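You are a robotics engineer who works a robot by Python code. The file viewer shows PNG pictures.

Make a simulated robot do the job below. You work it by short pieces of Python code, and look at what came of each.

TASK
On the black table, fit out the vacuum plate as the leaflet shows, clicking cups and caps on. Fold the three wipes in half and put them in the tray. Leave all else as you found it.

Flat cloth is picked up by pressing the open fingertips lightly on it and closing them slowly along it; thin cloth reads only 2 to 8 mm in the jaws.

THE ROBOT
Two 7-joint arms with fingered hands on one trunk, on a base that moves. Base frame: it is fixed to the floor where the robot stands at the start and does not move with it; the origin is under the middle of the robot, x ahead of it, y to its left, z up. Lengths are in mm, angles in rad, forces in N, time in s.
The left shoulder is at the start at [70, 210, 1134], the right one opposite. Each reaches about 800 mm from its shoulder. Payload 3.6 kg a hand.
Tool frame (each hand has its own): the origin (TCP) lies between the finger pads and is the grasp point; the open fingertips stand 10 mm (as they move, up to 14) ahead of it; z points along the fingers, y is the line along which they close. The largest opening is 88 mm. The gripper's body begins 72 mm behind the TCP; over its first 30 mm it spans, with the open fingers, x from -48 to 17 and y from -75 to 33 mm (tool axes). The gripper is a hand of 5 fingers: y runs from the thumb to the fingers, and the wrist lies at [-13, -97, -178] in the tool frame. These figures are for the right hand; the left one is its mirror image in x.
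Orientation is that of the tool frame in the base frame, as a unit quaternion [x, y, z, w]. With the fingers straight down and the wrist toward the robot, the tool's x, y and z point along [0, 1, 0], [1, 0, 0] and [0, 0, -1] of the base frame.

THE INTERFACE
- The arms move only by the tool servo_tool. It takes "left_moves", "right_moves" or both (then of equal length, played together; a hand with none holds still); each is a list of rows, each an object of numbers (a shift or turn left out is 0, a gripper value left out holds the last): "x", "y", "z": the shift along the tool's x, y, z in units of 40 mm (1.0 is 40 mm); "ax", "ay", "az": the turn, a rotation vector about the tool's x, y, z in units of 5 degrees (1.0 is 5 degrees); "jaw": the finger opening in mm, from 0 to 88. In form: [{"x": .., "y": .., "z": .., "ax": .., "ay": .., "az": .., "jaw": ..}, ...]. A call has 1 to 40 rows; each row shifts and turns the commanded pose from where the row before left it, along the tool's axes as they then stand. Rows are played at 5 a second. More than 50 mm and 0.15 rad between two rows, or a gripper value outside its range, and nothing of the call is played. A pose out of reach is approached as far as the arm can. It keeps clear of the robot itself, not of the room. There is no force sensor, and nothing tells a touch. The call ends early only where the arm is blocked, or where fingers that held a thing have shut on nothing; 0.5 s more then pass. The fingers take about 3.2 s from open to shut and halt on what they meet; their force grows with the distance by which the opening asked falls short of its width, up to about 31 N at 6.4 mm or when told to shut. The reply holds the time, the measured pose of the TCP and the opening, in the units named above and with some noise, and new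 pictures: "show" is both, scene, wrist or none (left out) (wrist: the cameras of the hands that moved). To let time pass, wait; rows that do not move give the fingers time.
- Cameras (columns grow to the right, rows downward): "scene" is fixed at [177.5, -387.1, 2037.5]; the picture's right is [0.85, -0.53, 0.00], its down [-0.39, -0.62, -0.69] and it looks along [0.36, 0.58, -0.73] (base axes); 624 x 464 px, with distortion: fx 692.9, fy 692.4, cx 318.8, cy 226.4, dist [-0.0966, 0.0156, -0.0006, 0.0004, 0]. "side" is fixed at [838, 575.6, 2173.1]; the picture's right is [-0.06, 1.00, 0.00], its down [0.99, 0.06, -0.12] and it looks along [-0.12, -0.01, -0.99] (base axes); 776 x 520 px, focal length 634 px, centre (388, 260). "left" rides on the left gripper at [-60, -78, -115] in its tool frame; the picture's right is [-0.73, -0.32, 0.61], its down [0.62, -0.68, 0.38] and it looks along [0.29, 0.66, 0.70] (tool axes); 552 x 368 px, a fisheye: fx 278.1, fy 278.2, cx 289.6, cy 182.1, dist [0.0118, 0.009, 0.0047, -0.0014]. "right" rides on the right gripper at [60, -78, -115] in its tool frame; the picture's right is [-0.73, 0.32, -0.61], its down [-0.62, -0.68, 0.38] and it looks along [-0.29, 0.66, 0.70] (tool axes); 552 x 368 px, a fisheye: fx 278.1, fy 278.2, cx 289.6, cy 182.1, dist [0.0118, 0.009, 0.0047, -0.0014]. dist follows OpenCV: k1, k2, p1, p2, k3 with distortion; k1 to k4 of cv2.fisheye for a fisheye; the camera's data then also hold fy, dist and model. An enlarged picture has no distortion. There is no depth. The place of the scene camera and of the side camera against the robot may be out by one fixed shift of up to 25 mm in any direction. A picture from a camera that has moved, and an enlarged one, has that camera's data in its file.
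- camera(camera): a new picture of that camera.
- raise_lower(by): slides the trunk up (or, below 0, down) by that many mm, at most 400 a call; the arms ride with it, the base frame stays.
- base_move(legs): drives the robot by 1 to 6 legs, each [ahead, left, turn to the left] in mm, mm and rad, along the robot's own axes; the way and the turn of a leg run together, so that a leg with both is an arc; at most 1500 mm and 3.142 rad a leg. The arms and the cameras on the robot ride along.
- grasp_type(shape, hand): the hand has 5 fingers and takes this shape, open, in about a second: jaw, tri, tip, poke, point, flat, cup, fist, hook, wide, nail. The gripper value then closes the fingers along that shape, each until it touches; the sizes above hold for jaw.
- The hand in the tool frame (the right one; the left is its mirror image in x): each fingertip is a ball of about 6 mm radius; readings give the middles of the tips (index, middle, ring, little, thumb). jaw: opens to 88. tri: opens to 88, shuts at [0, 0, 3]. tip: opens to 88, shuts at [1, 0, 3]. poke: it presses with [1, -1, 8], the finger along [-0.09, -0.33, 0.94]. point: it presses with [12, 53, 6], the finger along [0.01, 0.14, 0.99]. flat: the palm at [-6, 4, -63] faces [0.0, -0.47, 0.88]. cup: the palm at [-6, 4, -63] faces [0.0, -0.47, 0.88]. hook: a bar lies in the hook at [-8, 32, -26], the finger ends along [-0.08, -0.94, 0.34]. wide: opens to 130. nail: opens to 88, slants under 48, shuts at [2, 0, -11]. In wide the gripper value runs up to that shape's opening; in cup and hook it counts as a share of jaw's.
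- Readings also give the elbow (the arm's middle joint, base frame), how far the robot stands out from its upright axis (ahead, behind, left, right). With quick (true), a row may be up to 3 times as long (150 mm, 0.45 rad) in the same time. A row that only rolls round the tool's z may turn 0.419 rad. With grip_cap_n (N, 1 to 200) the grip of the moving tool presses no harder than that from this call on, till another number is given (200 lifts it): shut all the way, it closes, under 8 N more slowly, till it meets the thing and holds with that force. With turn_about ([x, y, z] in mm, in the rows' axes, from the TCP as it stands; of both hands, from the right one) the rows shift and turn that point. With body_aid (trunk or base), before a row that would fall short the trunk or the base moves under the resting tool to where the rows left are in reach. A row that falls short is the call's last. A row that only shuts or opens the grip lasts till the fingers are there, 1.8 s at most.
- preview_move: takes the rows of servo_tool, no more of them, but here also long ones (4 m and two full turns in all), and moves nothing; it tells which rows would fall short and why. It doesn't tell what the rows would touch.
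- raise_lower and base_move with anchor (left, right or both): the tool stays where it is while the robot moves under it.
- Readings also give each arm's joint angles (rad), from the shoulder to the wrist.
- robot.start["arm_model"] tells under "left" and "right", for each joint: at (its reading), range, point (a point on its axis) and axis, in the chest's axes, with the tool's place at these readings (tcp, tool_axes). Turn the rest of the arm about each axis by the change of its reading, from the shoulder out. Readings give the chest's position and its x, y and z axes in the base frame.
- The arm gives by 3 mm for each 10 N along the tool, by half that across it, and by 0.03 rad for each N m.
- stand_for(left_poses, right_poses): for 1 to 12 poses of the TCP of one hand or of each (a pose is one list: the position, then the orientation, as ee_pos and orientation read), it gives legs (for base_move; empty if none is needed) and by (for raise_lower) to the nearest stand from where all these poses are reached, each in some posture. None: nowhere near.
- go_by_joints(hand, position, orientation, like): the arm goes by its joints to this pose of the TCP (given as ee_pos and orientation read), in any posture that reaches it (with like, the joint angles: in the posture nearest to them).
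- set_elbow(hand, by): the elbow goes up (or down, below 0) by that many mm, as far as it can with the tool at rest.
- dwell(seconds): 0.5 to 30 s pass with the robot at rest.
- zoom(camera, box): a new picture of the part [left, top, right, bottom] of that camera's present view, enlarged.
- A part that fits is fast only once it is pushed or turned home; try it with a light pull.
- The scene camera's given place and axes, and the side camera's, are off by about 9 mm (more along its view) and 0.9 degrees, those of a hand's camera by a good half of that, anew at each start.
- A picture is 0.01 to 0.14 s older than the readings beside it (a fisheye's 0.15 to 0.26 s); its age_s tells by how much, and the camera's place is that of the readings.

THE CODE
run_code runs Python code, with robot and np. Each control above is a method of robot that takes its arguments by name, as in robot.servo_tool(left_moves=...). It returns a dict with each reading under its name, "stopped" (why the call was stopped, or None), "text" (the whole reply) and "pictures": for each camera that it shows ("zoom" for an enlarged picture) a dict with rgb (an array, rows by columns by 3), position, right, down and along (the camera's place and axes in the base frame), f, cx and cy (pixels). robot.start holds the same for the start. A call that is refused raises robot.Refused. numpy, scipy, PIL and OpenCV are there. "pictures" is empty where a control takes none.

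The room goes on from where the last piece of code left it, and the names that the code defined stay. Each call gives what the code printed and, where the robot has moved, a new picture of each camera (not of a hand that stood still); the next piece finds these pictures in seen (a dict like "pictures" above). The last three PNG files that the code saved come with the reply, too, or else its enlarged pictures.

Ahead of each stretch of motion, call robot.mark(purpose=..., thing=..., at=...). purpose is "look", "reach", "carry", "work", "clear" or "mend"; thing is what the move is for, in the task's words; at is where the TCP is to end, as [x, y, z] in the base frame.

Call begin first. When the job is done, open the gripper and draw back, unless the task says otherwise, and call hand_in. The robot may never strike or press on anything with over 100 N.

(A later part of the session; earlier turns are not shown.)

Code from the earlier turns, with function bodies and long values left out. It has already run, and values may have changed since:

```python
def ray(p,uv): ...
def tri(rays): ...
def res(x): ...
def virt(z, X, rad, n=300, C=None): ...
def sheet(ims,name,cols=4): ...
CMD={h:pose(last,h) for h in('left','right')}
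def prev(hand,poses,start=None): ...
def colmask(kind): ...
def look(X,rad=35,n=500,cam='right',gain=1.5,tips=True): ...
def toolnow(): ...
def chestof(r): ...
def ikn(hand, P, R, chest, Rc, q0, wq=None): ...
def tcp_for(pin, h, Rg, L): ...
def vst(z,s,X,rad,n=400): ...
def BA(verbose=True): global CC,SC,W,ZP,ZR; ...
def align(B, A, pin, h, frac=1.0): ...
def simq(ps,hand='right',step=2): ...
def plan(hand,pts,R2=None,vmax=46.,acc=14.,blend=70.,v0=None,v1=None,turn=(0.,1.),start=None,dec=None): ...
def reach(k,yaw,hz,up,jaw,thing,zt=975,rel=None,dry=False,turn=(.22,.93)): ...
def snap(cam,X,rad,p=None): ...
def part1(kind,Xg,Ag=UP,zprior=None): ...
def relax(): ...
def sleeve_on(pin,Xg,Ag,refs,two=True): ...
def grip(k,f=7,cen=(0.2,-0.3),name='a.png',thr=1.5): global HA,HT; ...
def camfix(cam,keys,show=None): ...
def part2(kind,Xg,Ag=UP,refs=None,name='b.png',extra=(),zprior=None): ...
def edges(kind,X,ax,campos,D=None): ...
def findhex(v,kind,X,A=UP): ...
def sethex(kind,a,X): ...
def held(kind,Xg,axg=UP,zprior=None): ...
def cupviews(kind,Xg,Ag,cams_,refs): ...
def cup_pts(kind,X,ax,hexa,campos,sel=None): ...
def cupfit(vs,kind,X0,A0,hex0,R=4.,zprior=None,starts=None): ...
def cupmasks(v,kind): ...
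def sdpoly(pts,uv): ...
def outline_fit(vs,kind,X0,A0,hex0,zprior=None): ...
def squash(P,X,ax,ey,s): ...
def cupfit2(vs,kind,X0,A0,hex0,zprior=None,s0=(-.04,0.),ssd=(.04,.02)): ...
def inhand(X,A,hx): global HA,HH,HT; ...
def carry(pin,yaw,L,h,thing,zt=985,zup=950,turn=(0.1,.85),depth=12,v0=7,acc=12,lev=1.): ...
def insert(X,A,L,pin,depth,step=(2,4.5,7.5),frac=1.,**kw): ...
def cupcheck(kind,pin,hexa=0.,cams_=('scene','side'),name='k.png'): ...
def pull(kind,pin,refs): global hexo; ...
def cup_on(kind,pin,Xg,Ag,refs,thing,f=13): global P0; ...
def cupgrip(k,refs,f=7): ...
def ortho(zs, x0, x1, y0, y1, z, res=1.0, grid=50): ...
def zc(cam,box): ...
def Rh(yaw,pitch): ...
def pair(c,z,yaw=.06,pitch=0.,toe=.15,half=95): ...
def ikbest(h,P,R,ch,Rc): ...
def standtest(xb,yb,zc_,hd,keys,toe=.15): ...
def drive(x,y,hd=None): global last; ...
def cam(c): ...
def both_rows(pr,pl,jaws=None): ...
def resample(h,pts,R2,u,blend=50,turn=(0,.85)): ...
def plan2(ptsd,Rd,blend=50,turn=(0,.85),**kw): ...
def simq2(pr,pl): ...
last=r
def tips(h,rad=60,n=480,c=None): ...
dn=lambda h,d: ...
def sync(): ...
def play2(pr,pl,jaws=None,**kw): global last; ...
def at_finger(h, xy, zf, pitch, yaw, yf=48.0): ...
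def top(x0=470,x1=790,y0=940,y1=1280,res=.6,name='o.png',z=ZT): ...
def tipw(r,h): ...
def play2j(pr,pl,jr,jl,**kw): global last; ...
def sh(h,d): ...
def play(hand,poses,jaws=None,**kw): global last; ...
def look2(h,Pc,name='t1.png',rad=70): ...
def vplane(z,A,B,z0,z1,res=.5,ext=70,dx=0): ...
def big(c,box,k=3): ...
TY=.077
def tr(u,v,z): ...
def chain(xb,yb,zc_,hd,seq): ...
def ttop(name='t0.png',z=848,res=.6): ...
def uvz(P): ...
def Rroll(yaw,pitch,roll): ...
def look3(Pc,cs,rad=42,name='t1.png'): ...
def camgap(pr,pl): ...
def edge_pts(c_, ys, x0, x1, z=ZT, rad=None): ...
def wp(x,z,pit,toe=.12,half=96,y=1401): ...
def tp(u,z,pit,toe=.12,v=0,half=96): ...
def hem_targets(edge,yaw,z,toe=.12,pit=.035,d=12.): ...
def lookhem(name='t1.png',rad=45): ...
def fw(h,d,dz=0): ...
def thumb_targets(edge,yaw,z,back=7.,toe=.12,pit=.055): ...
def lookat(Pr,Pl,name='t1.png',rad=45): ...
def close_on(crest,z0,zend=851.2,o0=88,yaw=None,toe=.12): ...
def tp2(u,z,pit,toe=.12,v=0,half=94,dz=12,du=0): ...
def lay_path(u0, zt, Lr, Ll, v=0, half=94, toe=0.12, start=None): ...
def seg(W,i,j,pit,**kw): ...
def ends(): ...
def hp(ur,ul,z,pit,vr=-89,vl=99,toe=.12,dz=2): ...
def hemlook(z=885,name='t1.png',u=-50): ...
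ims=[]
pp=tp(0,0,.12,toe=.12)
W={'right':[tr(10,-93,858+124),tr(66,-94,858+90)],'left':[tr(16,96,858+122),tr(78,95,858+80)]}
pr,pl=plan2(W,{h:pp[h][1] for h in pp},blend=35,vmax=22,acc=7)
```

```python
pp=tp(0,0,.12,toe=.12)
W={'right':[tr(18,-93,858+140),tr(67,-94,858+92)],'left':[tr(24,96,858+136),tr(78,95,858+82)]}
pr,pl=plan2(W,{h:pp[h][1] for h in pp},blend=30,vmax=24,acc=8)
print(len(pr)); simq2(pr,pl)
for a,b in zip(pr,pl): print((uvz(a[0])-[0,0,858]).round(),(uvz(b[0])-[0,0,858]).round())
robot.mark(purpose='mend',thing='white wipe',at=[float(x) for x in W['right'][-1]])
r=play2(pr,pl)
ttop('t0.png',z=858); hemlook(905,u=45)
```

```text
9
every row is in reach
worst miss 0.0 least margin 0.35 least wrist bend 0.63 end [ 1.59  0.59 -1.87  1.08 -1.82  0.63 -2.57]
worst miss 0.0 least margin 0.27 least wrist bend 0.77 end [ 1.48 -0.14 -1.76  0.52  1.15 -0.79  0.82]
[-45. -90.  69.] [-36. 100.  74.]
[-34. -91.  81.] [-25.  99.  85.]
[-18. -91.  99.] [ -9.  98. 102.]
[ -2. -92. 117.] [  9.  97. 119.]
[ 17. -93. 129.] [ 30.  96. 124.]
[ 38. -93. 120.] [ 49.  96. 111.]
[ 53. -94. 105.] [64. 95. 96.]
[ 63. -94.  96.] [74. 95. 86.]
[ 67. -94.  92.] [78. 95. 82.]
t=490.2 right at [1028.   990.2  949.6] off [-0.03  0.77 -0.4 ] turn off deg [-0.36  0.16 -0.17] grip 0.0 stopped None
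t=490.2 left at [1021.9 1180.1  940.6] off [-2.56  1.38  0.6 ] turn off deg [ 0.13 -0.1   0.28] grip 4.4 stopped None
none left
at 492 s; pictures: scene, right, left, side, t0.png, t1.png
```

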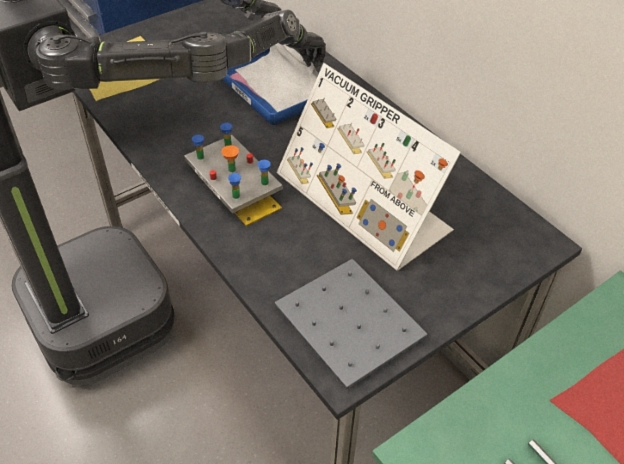

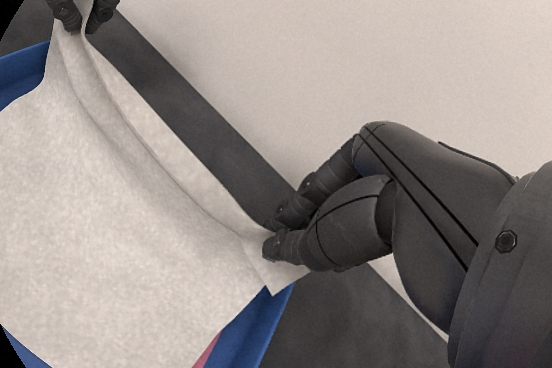

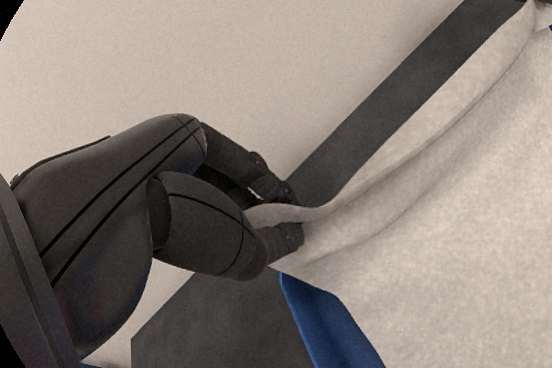

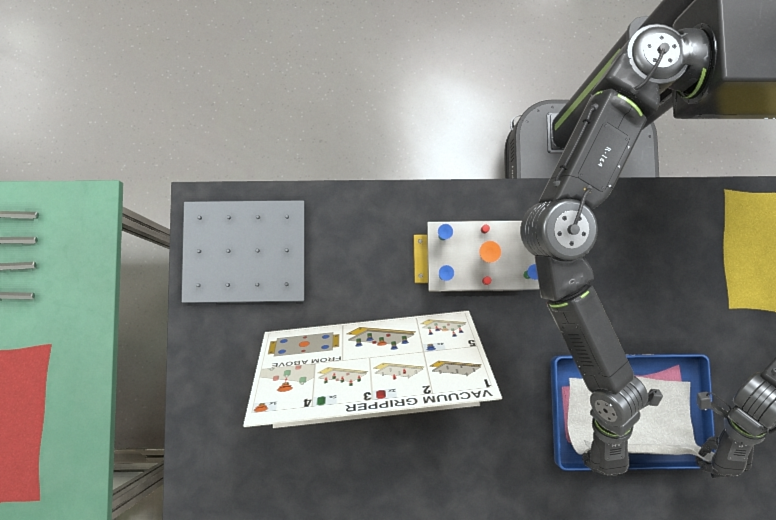

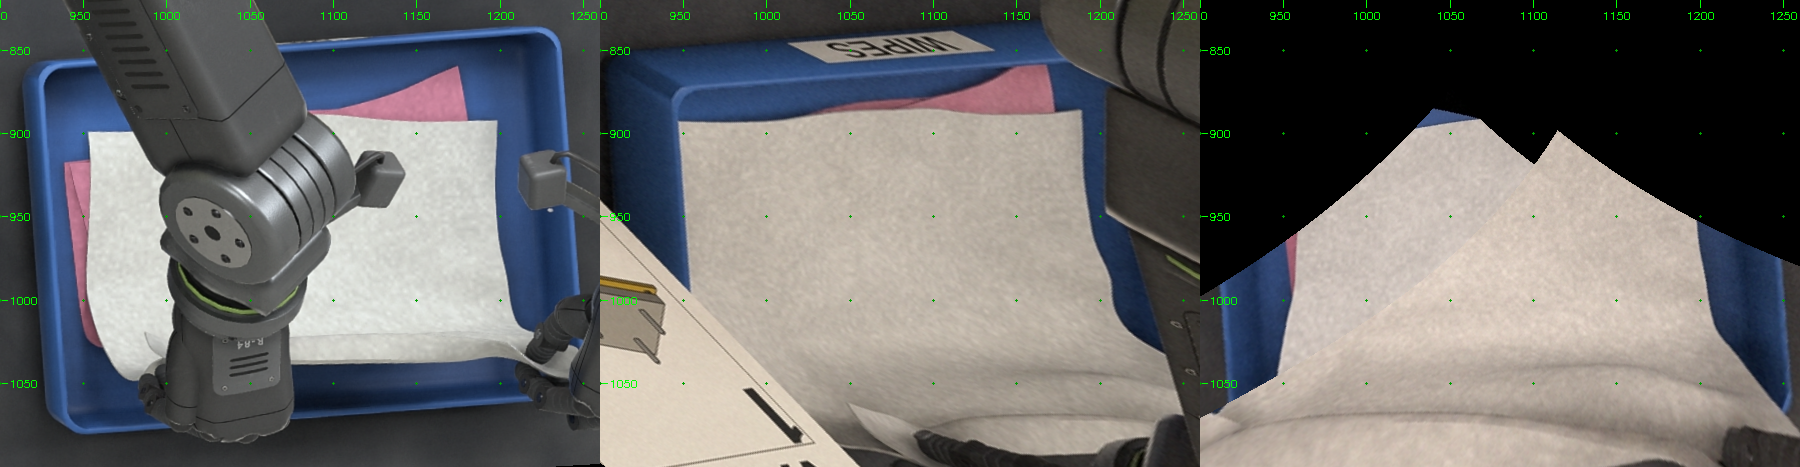

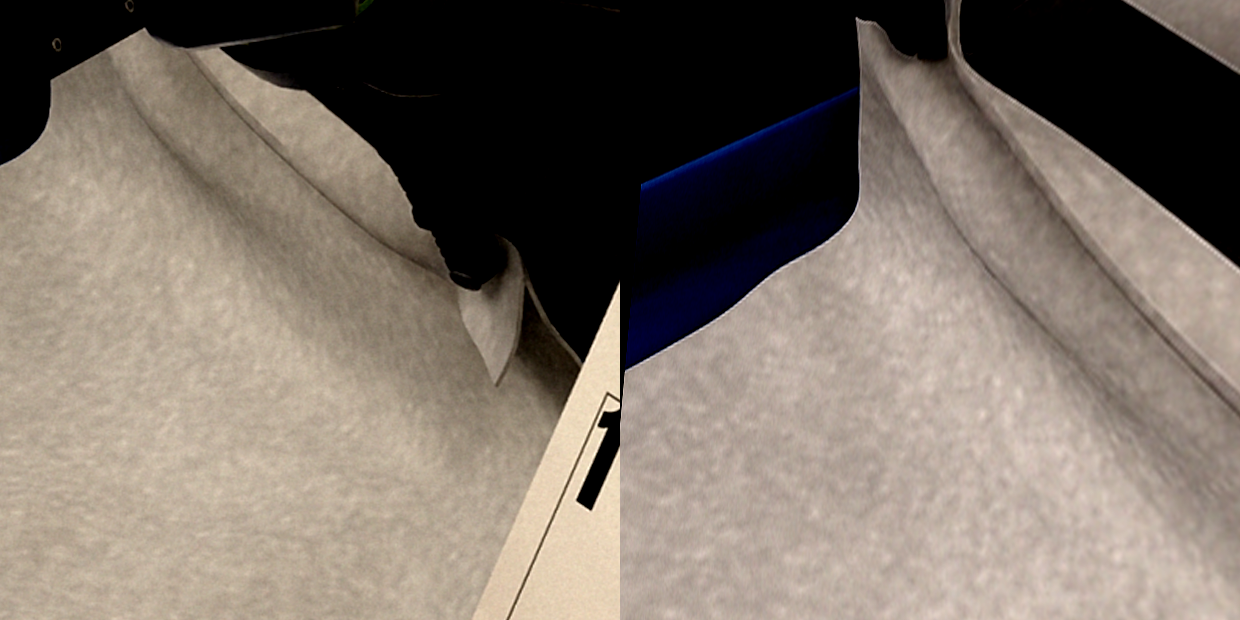

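```python
pp=tp(0,0,-.05,toe=.12)
W={'right':[tr(49,-94,858+90),tr(-11,-94,858+30),tr(-18,-94,858+16)],'left':[tr(59,95,858+81),tr(9,95,858+30),tr(3,95,858+16)]}
pr,pl=plan2(W,{h:pp[h][1] for h in pp},blend=14,vmax=16,acc=6)
print(len(pr)); simq2(pr,pl)
for a,b in zip(pr,pl): print((uvz(a[0])-[0,0,858]).round(),(uvz(b[0])-[0,0,858]).round())
robot.mark(purpose='work',thing='white wipe',at=[float(x) for x in W['right'][-1]])
r=play2(pr,pl)
ttop('t0.png',z=858); hemlook(870,u=-15); 
ims=[]
for Pc,c_ in ((tr(5,-115,862),'scene'),(tr(15,110,862),'left'),(tr(15,110,862),'side')):
    z=snap(c_,Pc,85); ims.append(virt(z,Pc,78,620)['rgb'])
sheet(ims,'t2.png',3)
```

```text
10
every row is in reach
worst miss 0.0 least margin 0.48 least wrist bend 0.68 end [ 1.51  0.73 -1.89  1.38 -1.98  0.72 -2.37]
worst miss 0.0 least margin 0.34 least wrist bend 0.88 end [ 1.39  0.03 -1.71  0.92  1.   -0.97  1.02]
[ 62. -94.  91.] [73. 95. 82.]
[ 51. -94.  89.] [64. 95. 80.]
[ 39. -94.  80.] [52. 95. 74.]
[ 29. -94.  70.] [43. 95. 65.]
[ 18. -94.  59.] [34. 95. 56.]
[  8. -94.  49.] [25. 95. 46.]
[ -2. -94.  39.] [16. 95. 37.]
[-12. -94.  28.] [ 8. 95. 27.]
[-16. -94.  19.] [ 4. 95. 19.]
[-18. -94.  16.] [ 3. 95. 16.]
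t=499.0 right at [943.2 983.1 873.9] off [-0.08  0.21 -0.1 ] turn off deg [-0.11 -0.19 -0.16] grip 0.0 stopped None
t=499.0 left at [ 947.5 1174.8  874.5] off [-2.18  1.85  0.5 ] turn off deg [0.03 0.13 0.44] grip 4.4 stopped None
at 499 s; pictures: scene, right, left, side, t0.png, t1.png, t2.png
```

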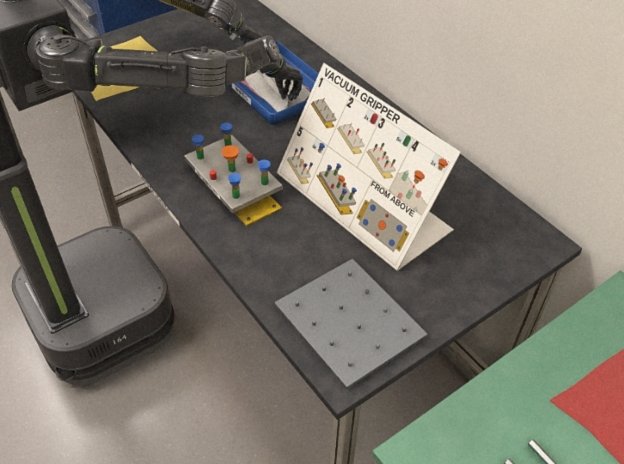

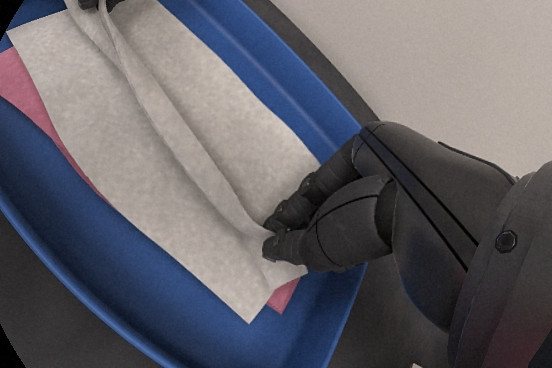

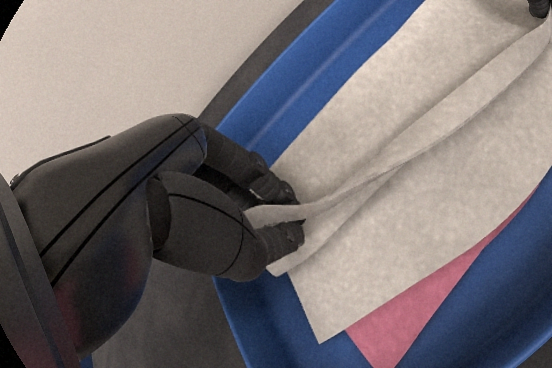

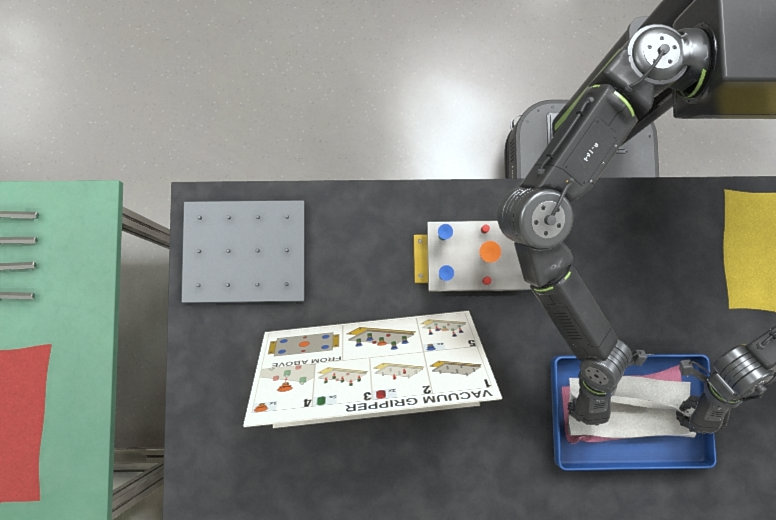

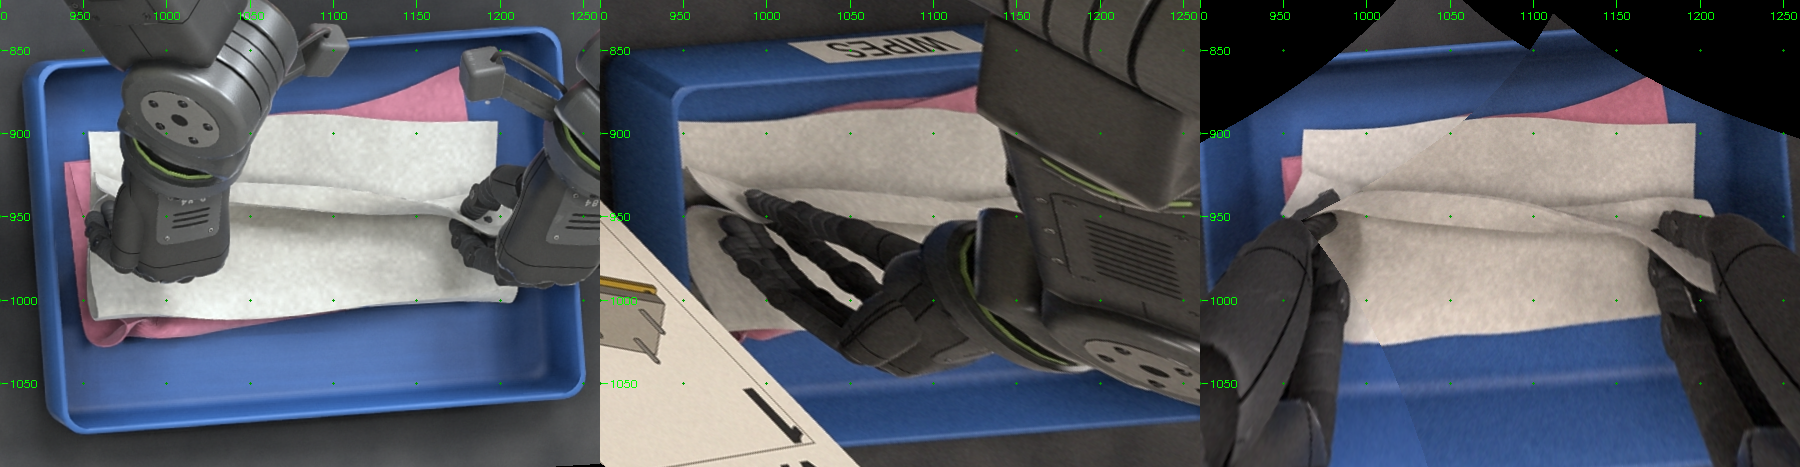

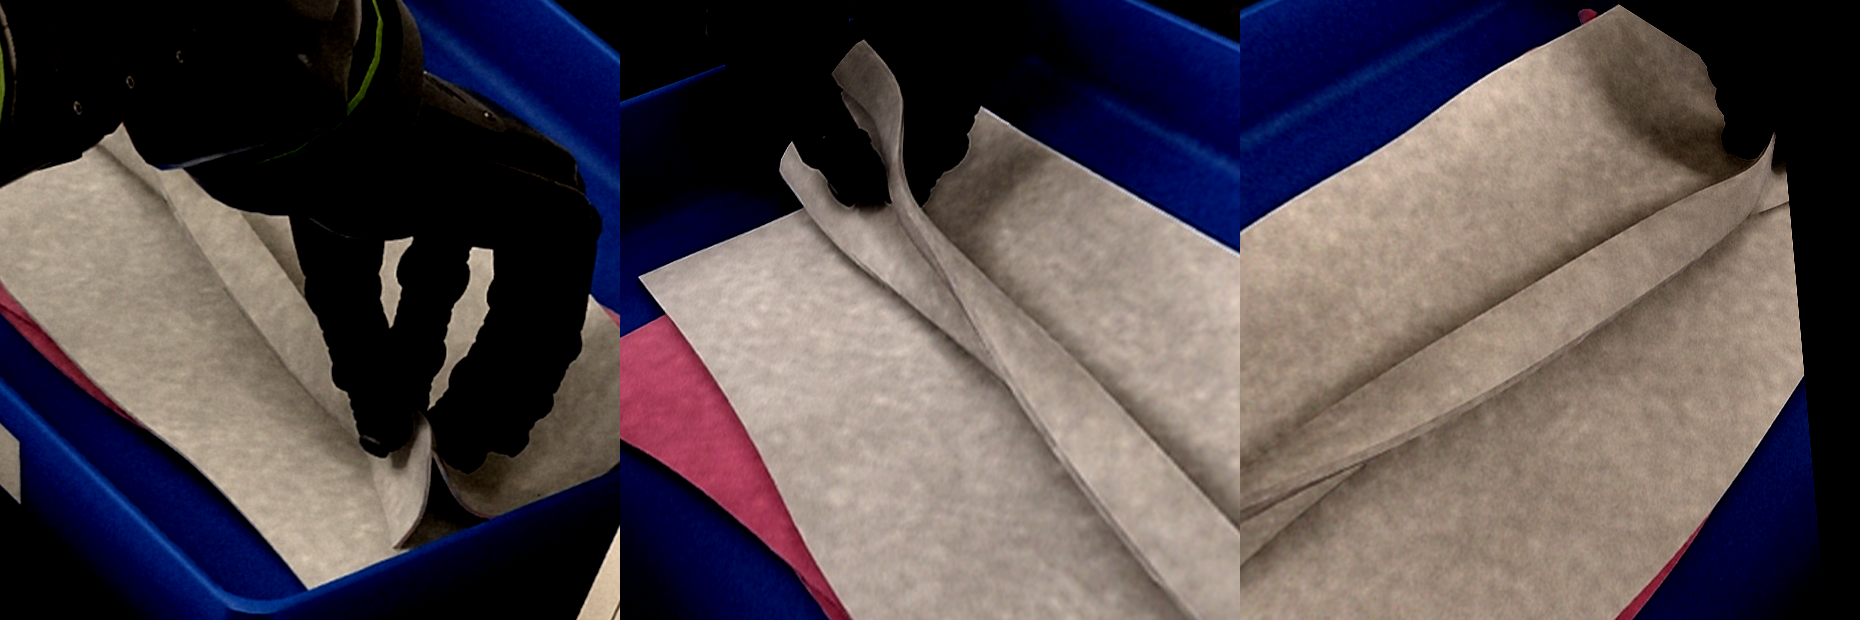

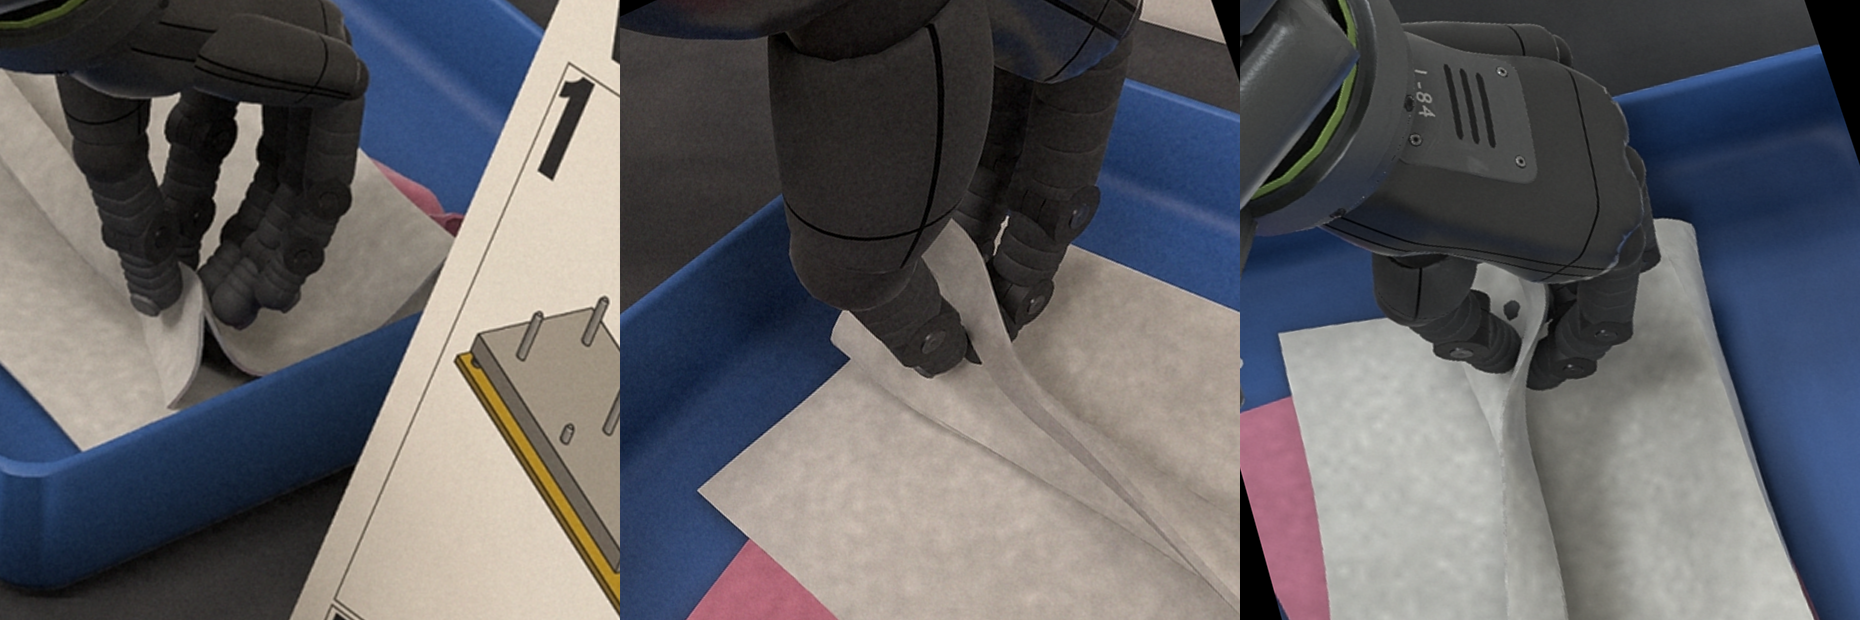

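```python
Rr,Rl=CMD['right'][1],CMD['left'][1]
def seqp(rows,v,R): return [(tr(u,v,858+h),R) for u,h in rows]
rr=[(-19,16),(-22,16),(-25,16),(-28,16),(-31,16),(-35,17),(-39,19),(-43,23),(-46,30),(-48,40),(-49,52),(-49,62),(-49,66)]
ll=[(2,16),(-1,16),(-4,17),(-7,18),(-11,20),(-18,23),(-27,27),(-37,31),(-46,36),(-53,44),(-56,54),(-56,62),(-56,66)]
js=[14,18,22,26,26,26,26,26,26,26,26,26,26]
pr,pl=seqp(rr,-94,Rr),seqp(ll,95,Rl)
simq2(pr,pl)
robot.mark(purpose='clear',thing='white wipe',at=[float(x) for x in pr[-1][0]])
r=play2(pr,pl,js)
ttop('t0.png',z=858); hemlook(864,u=-35); 
ims=[]
for Pc,c_ in ((tr(-10,-105,862),'scene'),(tr(-10,100,862),'left'),(tr(-10,-100,862),'right')):
    z=snap(c_,Pc,85); ims.append(virt(z,Pc,78,620)['rgb'])
sheet(ims,'t2.png',3)
```

```text
every row is in reach
worst miss 0.0 least margin 0.59 least wrist bend 0.71 end [ 1.64  0.84 -1.91  1.6  -1.99  0.83 -2.3 ]
worst miss 0.0 least margin 0.35 least wrist bend 0.98 end [ 1.6   0.16 -1.87  1.37  1.06 -1.06  1.32]
t=502.1 right at [912.1 981.5 924. ] off [-0.28  0.99  0.  ] turn off deg [-0.11 -0.19 -0.16] grip 27.5 stopped None
t=502.1 left at [ 888.6 1169.4  924.4] off [-2.26  0.99  0.4 ] turn off deg [0.03 0.13 0.44] grip 25.3 stopped None
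at 502 s; pictures: scene, right, left, side, t0.png, t1.png, t2.png
```

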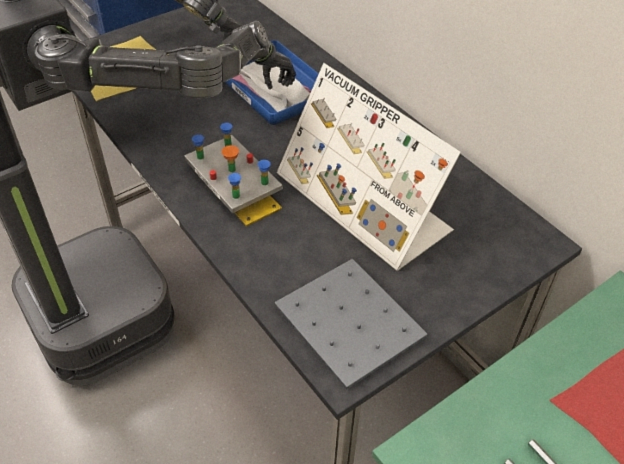

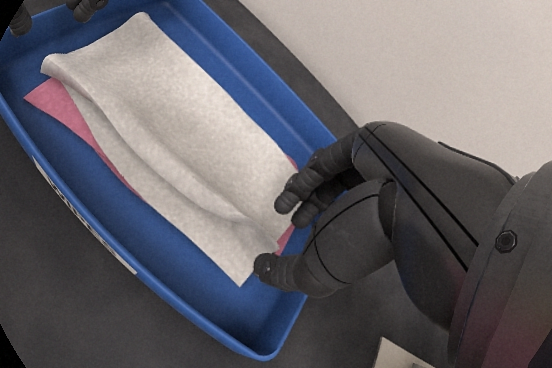

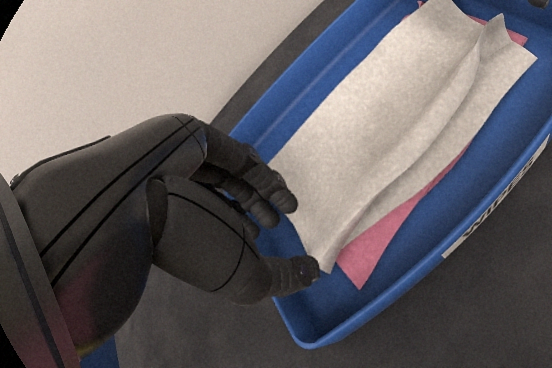

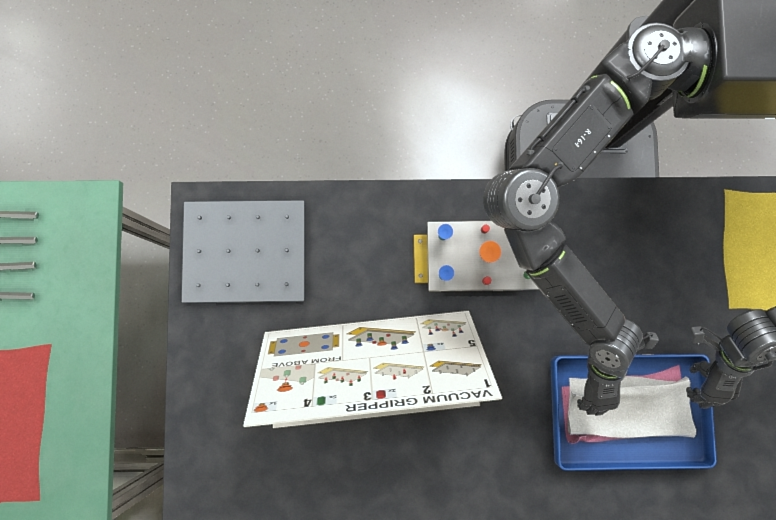

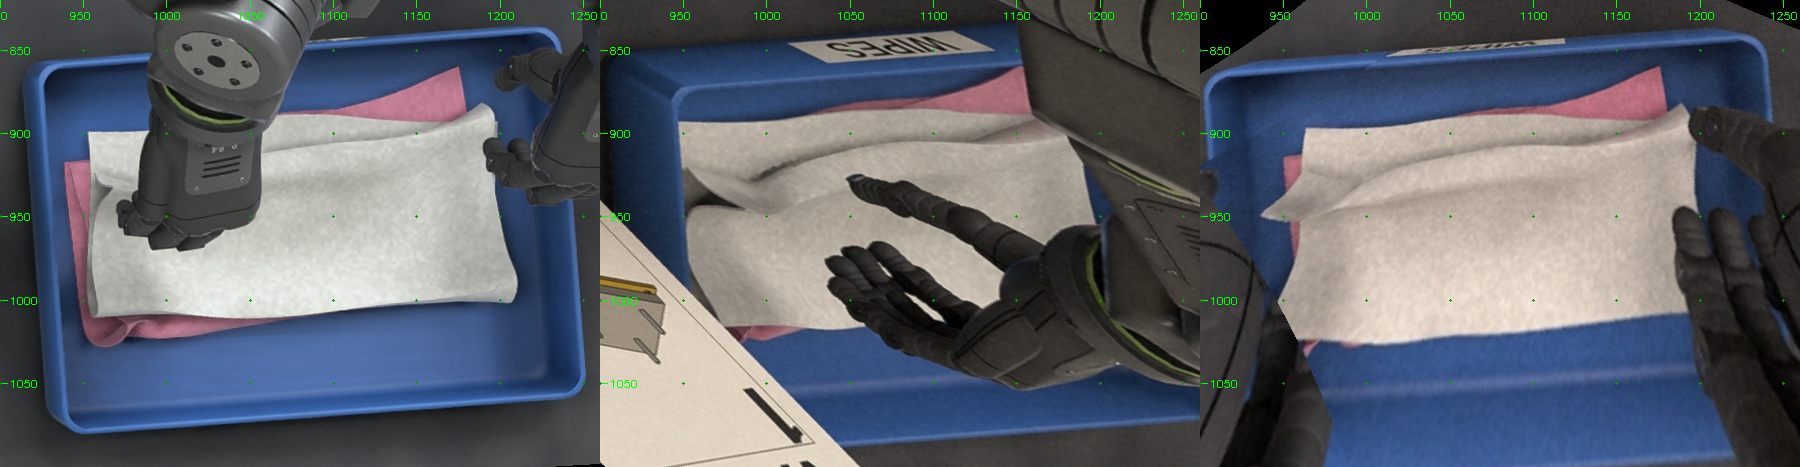

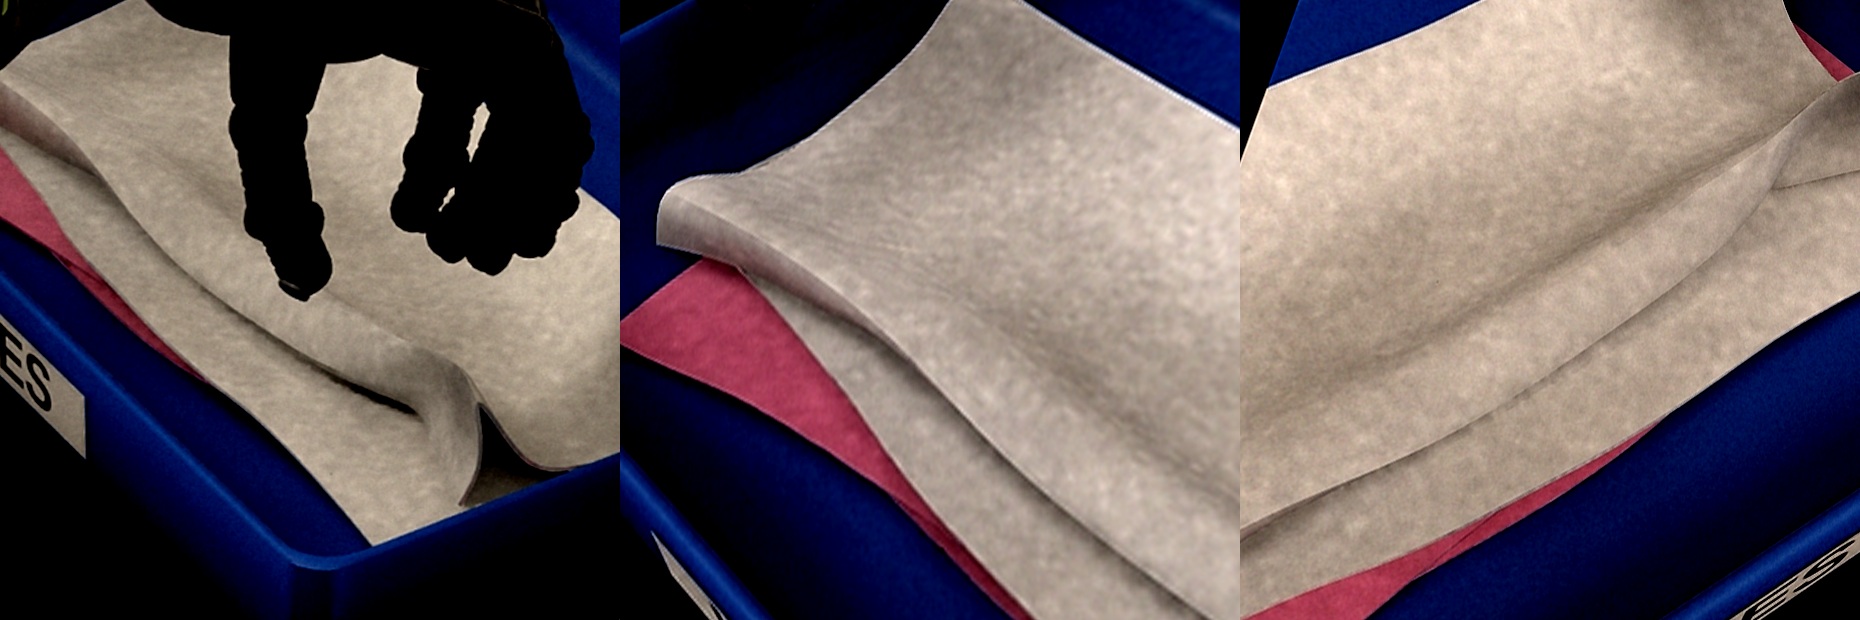

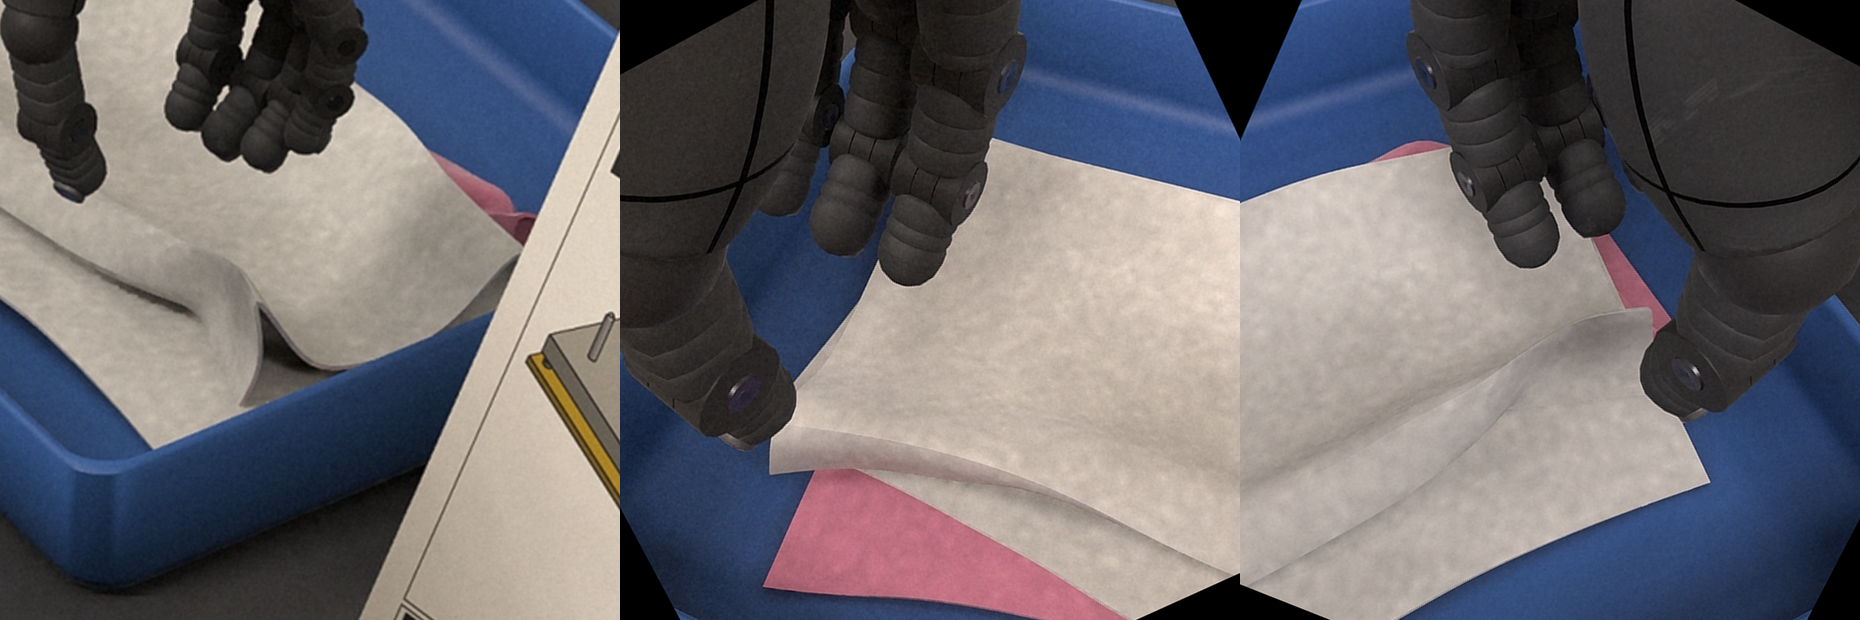

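```python
Pc=tr(-25,-108,868); V={}
for c_ in('scene','right','left','side'):
    z=snap(c_,Pc,48); V[c_]=virt(z,Pc,42,480) if z is not None else None
sheet([v['rgb'] for v in V.values() if v is not None],'t1.png',4); print([k for k in V if V[k] is not None])
print(last['right_fingertips'])
```

```text
['scene', 'right', 'left', 'side']
[[5.2, 19.3, 3.0], [-9.9, 18.5, 2.7], [-23.2, 20.0, 0.7], [-36.0, 20.7, -9.5], [0.1, -19.8, 1.0]]
at 502 s; pictures: t1.png
```

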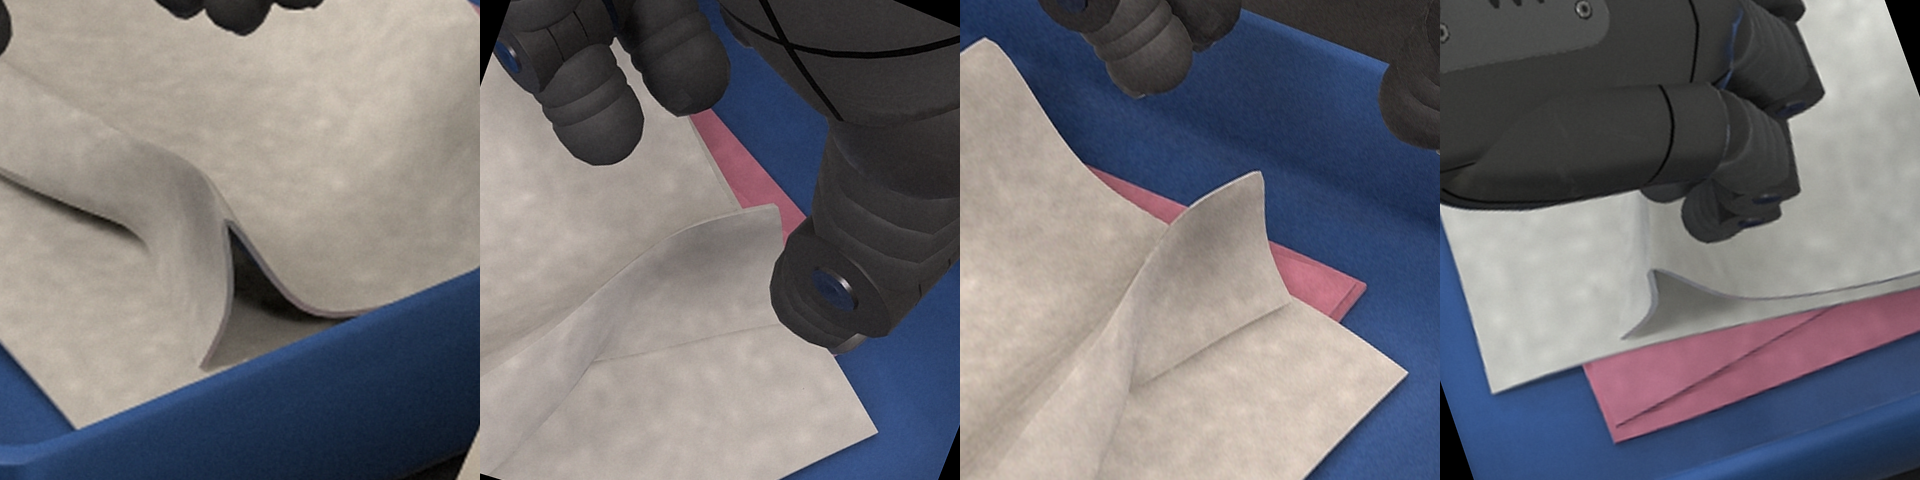

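```python
def T(d): 
    X,e=tri([ray(V[k],np.array([p],float)) for k,p in d.items()]); return uvz(X).round(1),np.round(e,1)
print('crest',T({'scene':(229,218),'right':(296,206),'left':(300,172),'side':(212,268)}))
print('crest hands',T({'right':(296,206),'left':(300,172)}))
print('corner',T({'scene':(203,370),'left':(331,302),'side':(182,339)}))
print('low corner',T({'right':(398,432),'left':(448,372),'side':(52,393)}))
print('low corner hands',T({'right':(398,432),'left':(448,372)}))
print('kink',T({'scene':(145,245),'right':(118,362),'left':(172,392)}))
```

```text
crest (array([ -32.2, -115.4,  880.9]), array([0.6, 0.7, 0.6, 0.4]))
crest hands (array([ -33.2, -113.8,  883.2]), array([0.1, 0.1]))
corner (array([ -38.9, -117.6,  852.1]), array([0.7, 0.6, 0.4]))
low corner (array([ -63.3, -117.6,  848.7]), array([0.5, 0.3, 0.5]))
low corner hands (array([ -63.7, -116.4,  850.5]), array([0., 0.]))
kink (array([-27.9, -82.3, 852.8]), array([0.5, 1.2, 1. ]))
at 502 s; pictures: none, as the robot has not moved
```

```python
Rp=Rh(TY-.03,0.)
p1=plan('right',[tr(-33,-103,908),tr(-31.5,-104,893)],Rp,vmax=12,acc=5,blend=10,v1=4)
p2=[(tr(u,-104,z),Rp) for u,z in((-31.5,888),(-32,883),(-33,878),(-35,873),(-37.5,869),(-40,865.5),(-42,863.2),(-43,862.5))]
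ps=p1+p2; print(len(p1)); simq(ps,'right')
js=[0]*len(ps)
robot.mark(purpose='work',thing='white wipe',at=[float(x) for x in ps[-1][0]])
r=play('right',ps,js)
Pc=tr(-35,-108,860); V={}
for c_ in('scene','right','left','side'):
    z=snap(c_,Pc,55); V[c_]=virt(z,Pc,48,480) if z is not None else None
sheet([v['rgb'] for v in V.values() if v is not None],'t1.png',4)
```

```text
5
worst miss 0.0 least margin 0.59 least wrist bend 0.78 end [ 1.49  0.81 -1.92  1.55 -2.26  0.78 -1.99]
t=505.0 right at [918.8 971.4 862.7] off [-0.33  0.4   0.2 ] turn off deg [-0.17  0.16  0.06] grip 0.0 stopped None
at 506 s; pictures: scene, right, side, t1.png
```

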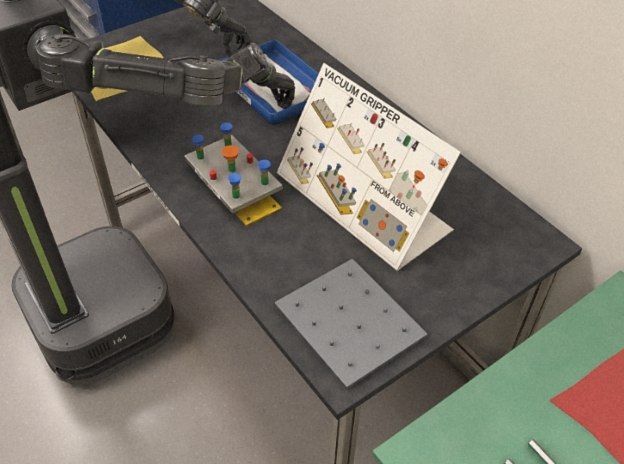

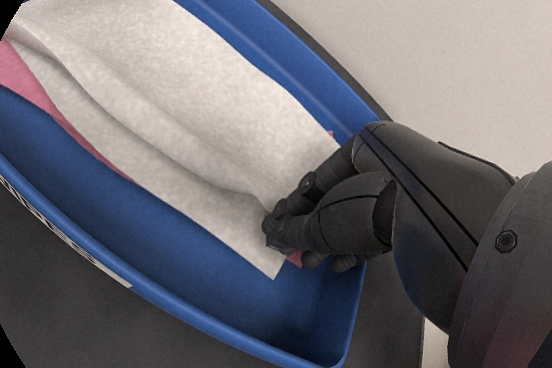

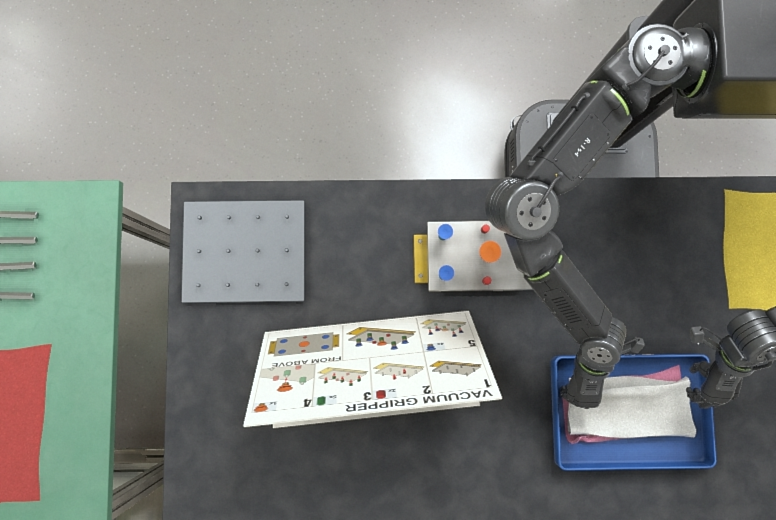

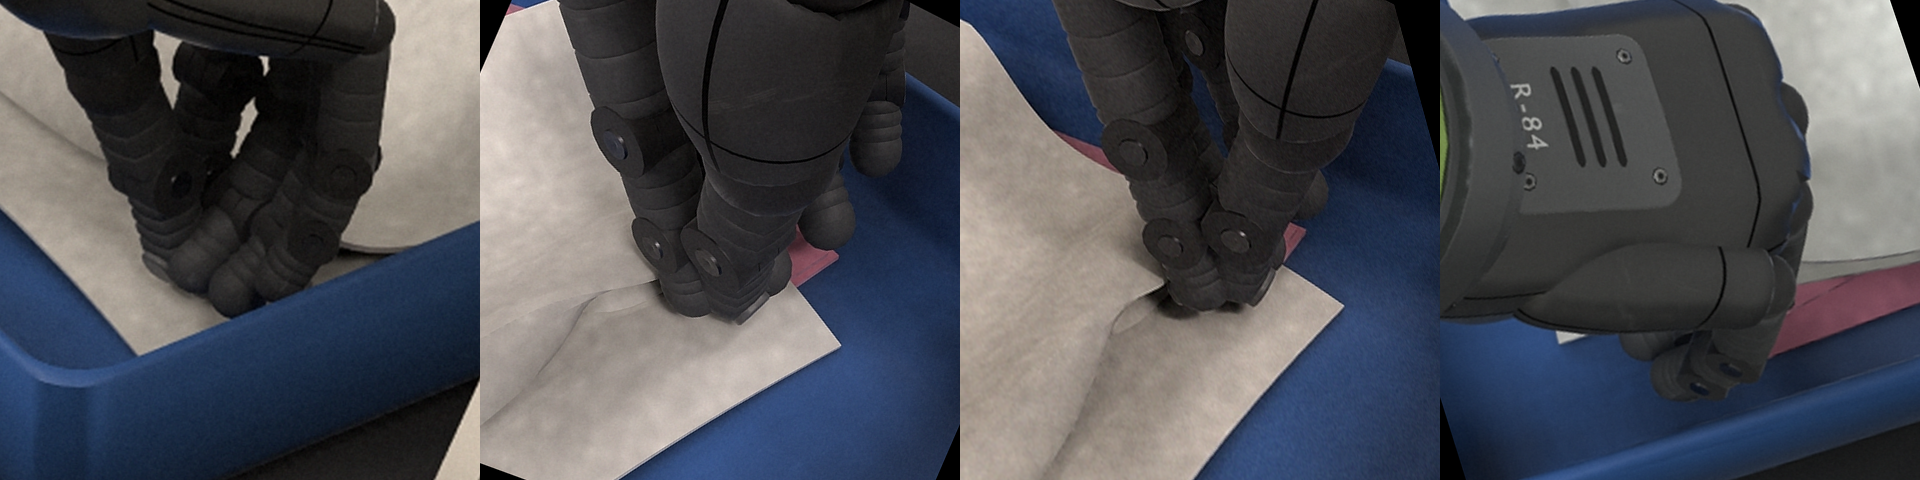

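```python
Pc=tr(-32,-102,858); V={}
for c_ in('scene','right','left'):
    z=snap(c_,Pc,36); V[c_]=virt(z,Pc,32,620)
sheet([np.clip((v['rgb']/255.)**.75*300-25,0,255).astype(np.uint8) for v in V.values()],'t1.png',3)
print([uvz(p).round(1) for p in tipw(last,'right')])
```

```text
[array([-40.5, -97.8, 858.5]), array([ -44.3, -110.5,  859. ]), array([ -46. , -126.1,  862.4]), array([ -44.8, -140.2,  872.5]), array([ -44.4, -103.4,  860.9])]
at 508 s; pictures: t1.png
```

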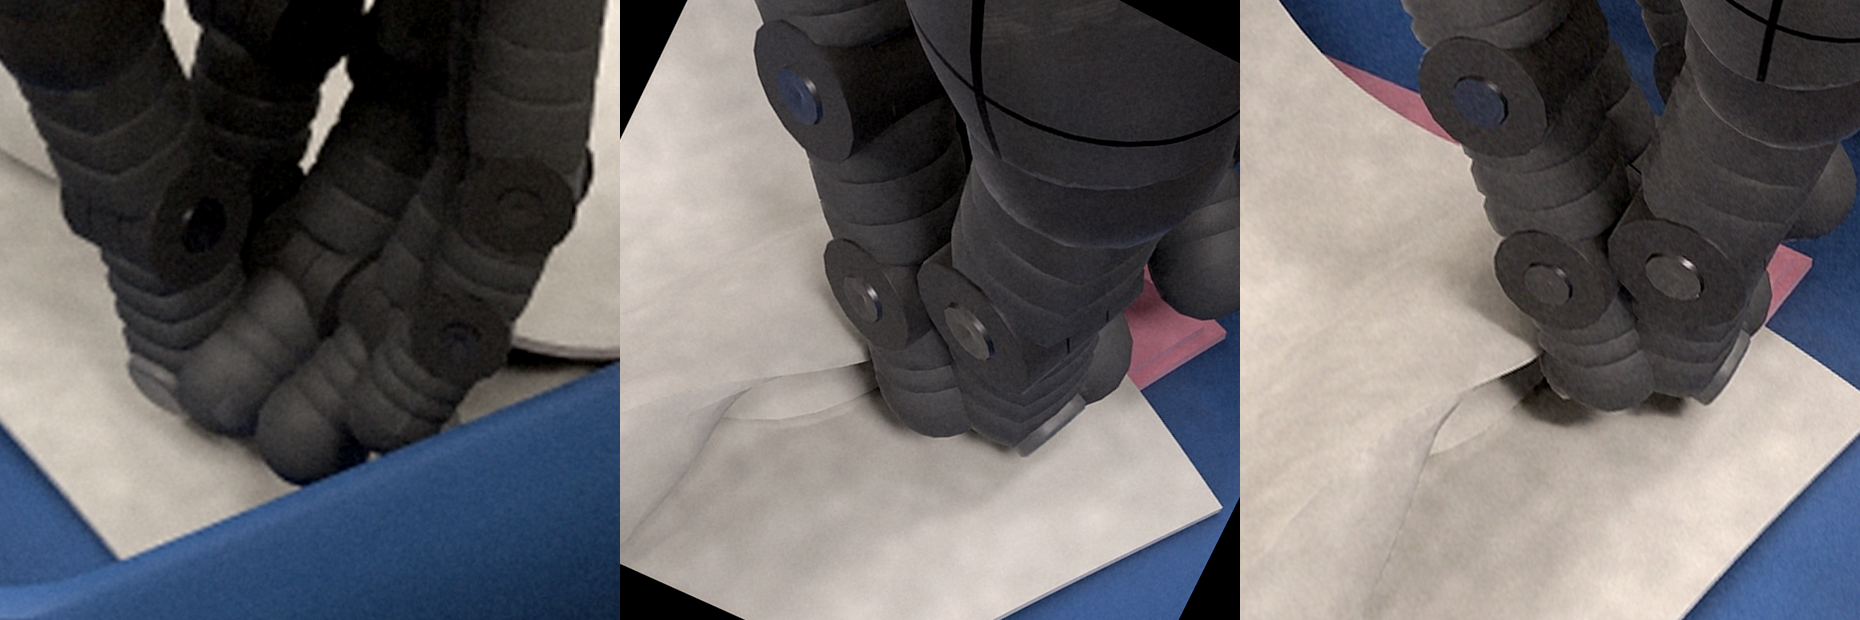

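```python
ps=plan('right',[tr(-49,-103,880),tr(-49,-98,915)],Rh(TY+.05,0.),vmax=16,acc=6,blend=10)
robot.mark(purpose='clear',thing='white wipe',at=[float(x) for x in ps[-1][0]])
r=play('right',ps)
ttop('t0.png',z=855)
Pc=tr(-28,-100,858); V={}
for c_ in('scene','right','left','side'):
    z=snap(c_,Pc,55); V[c_]=virt(z,Pc,48,480) if z is not None else None
sheet([v['rgb'] for v in V.values() if v is not None],'t1.png',4)
```

```text
t=510.3 right at [912.1 977.1 914.9] off [-0.58  0.58 -0.1 ] turn off deg [-0.01  0.16  0.1 ] grip 0.0 stopped None
at 510 s; pictures: scene, right, side, t0.png, t1.png
```

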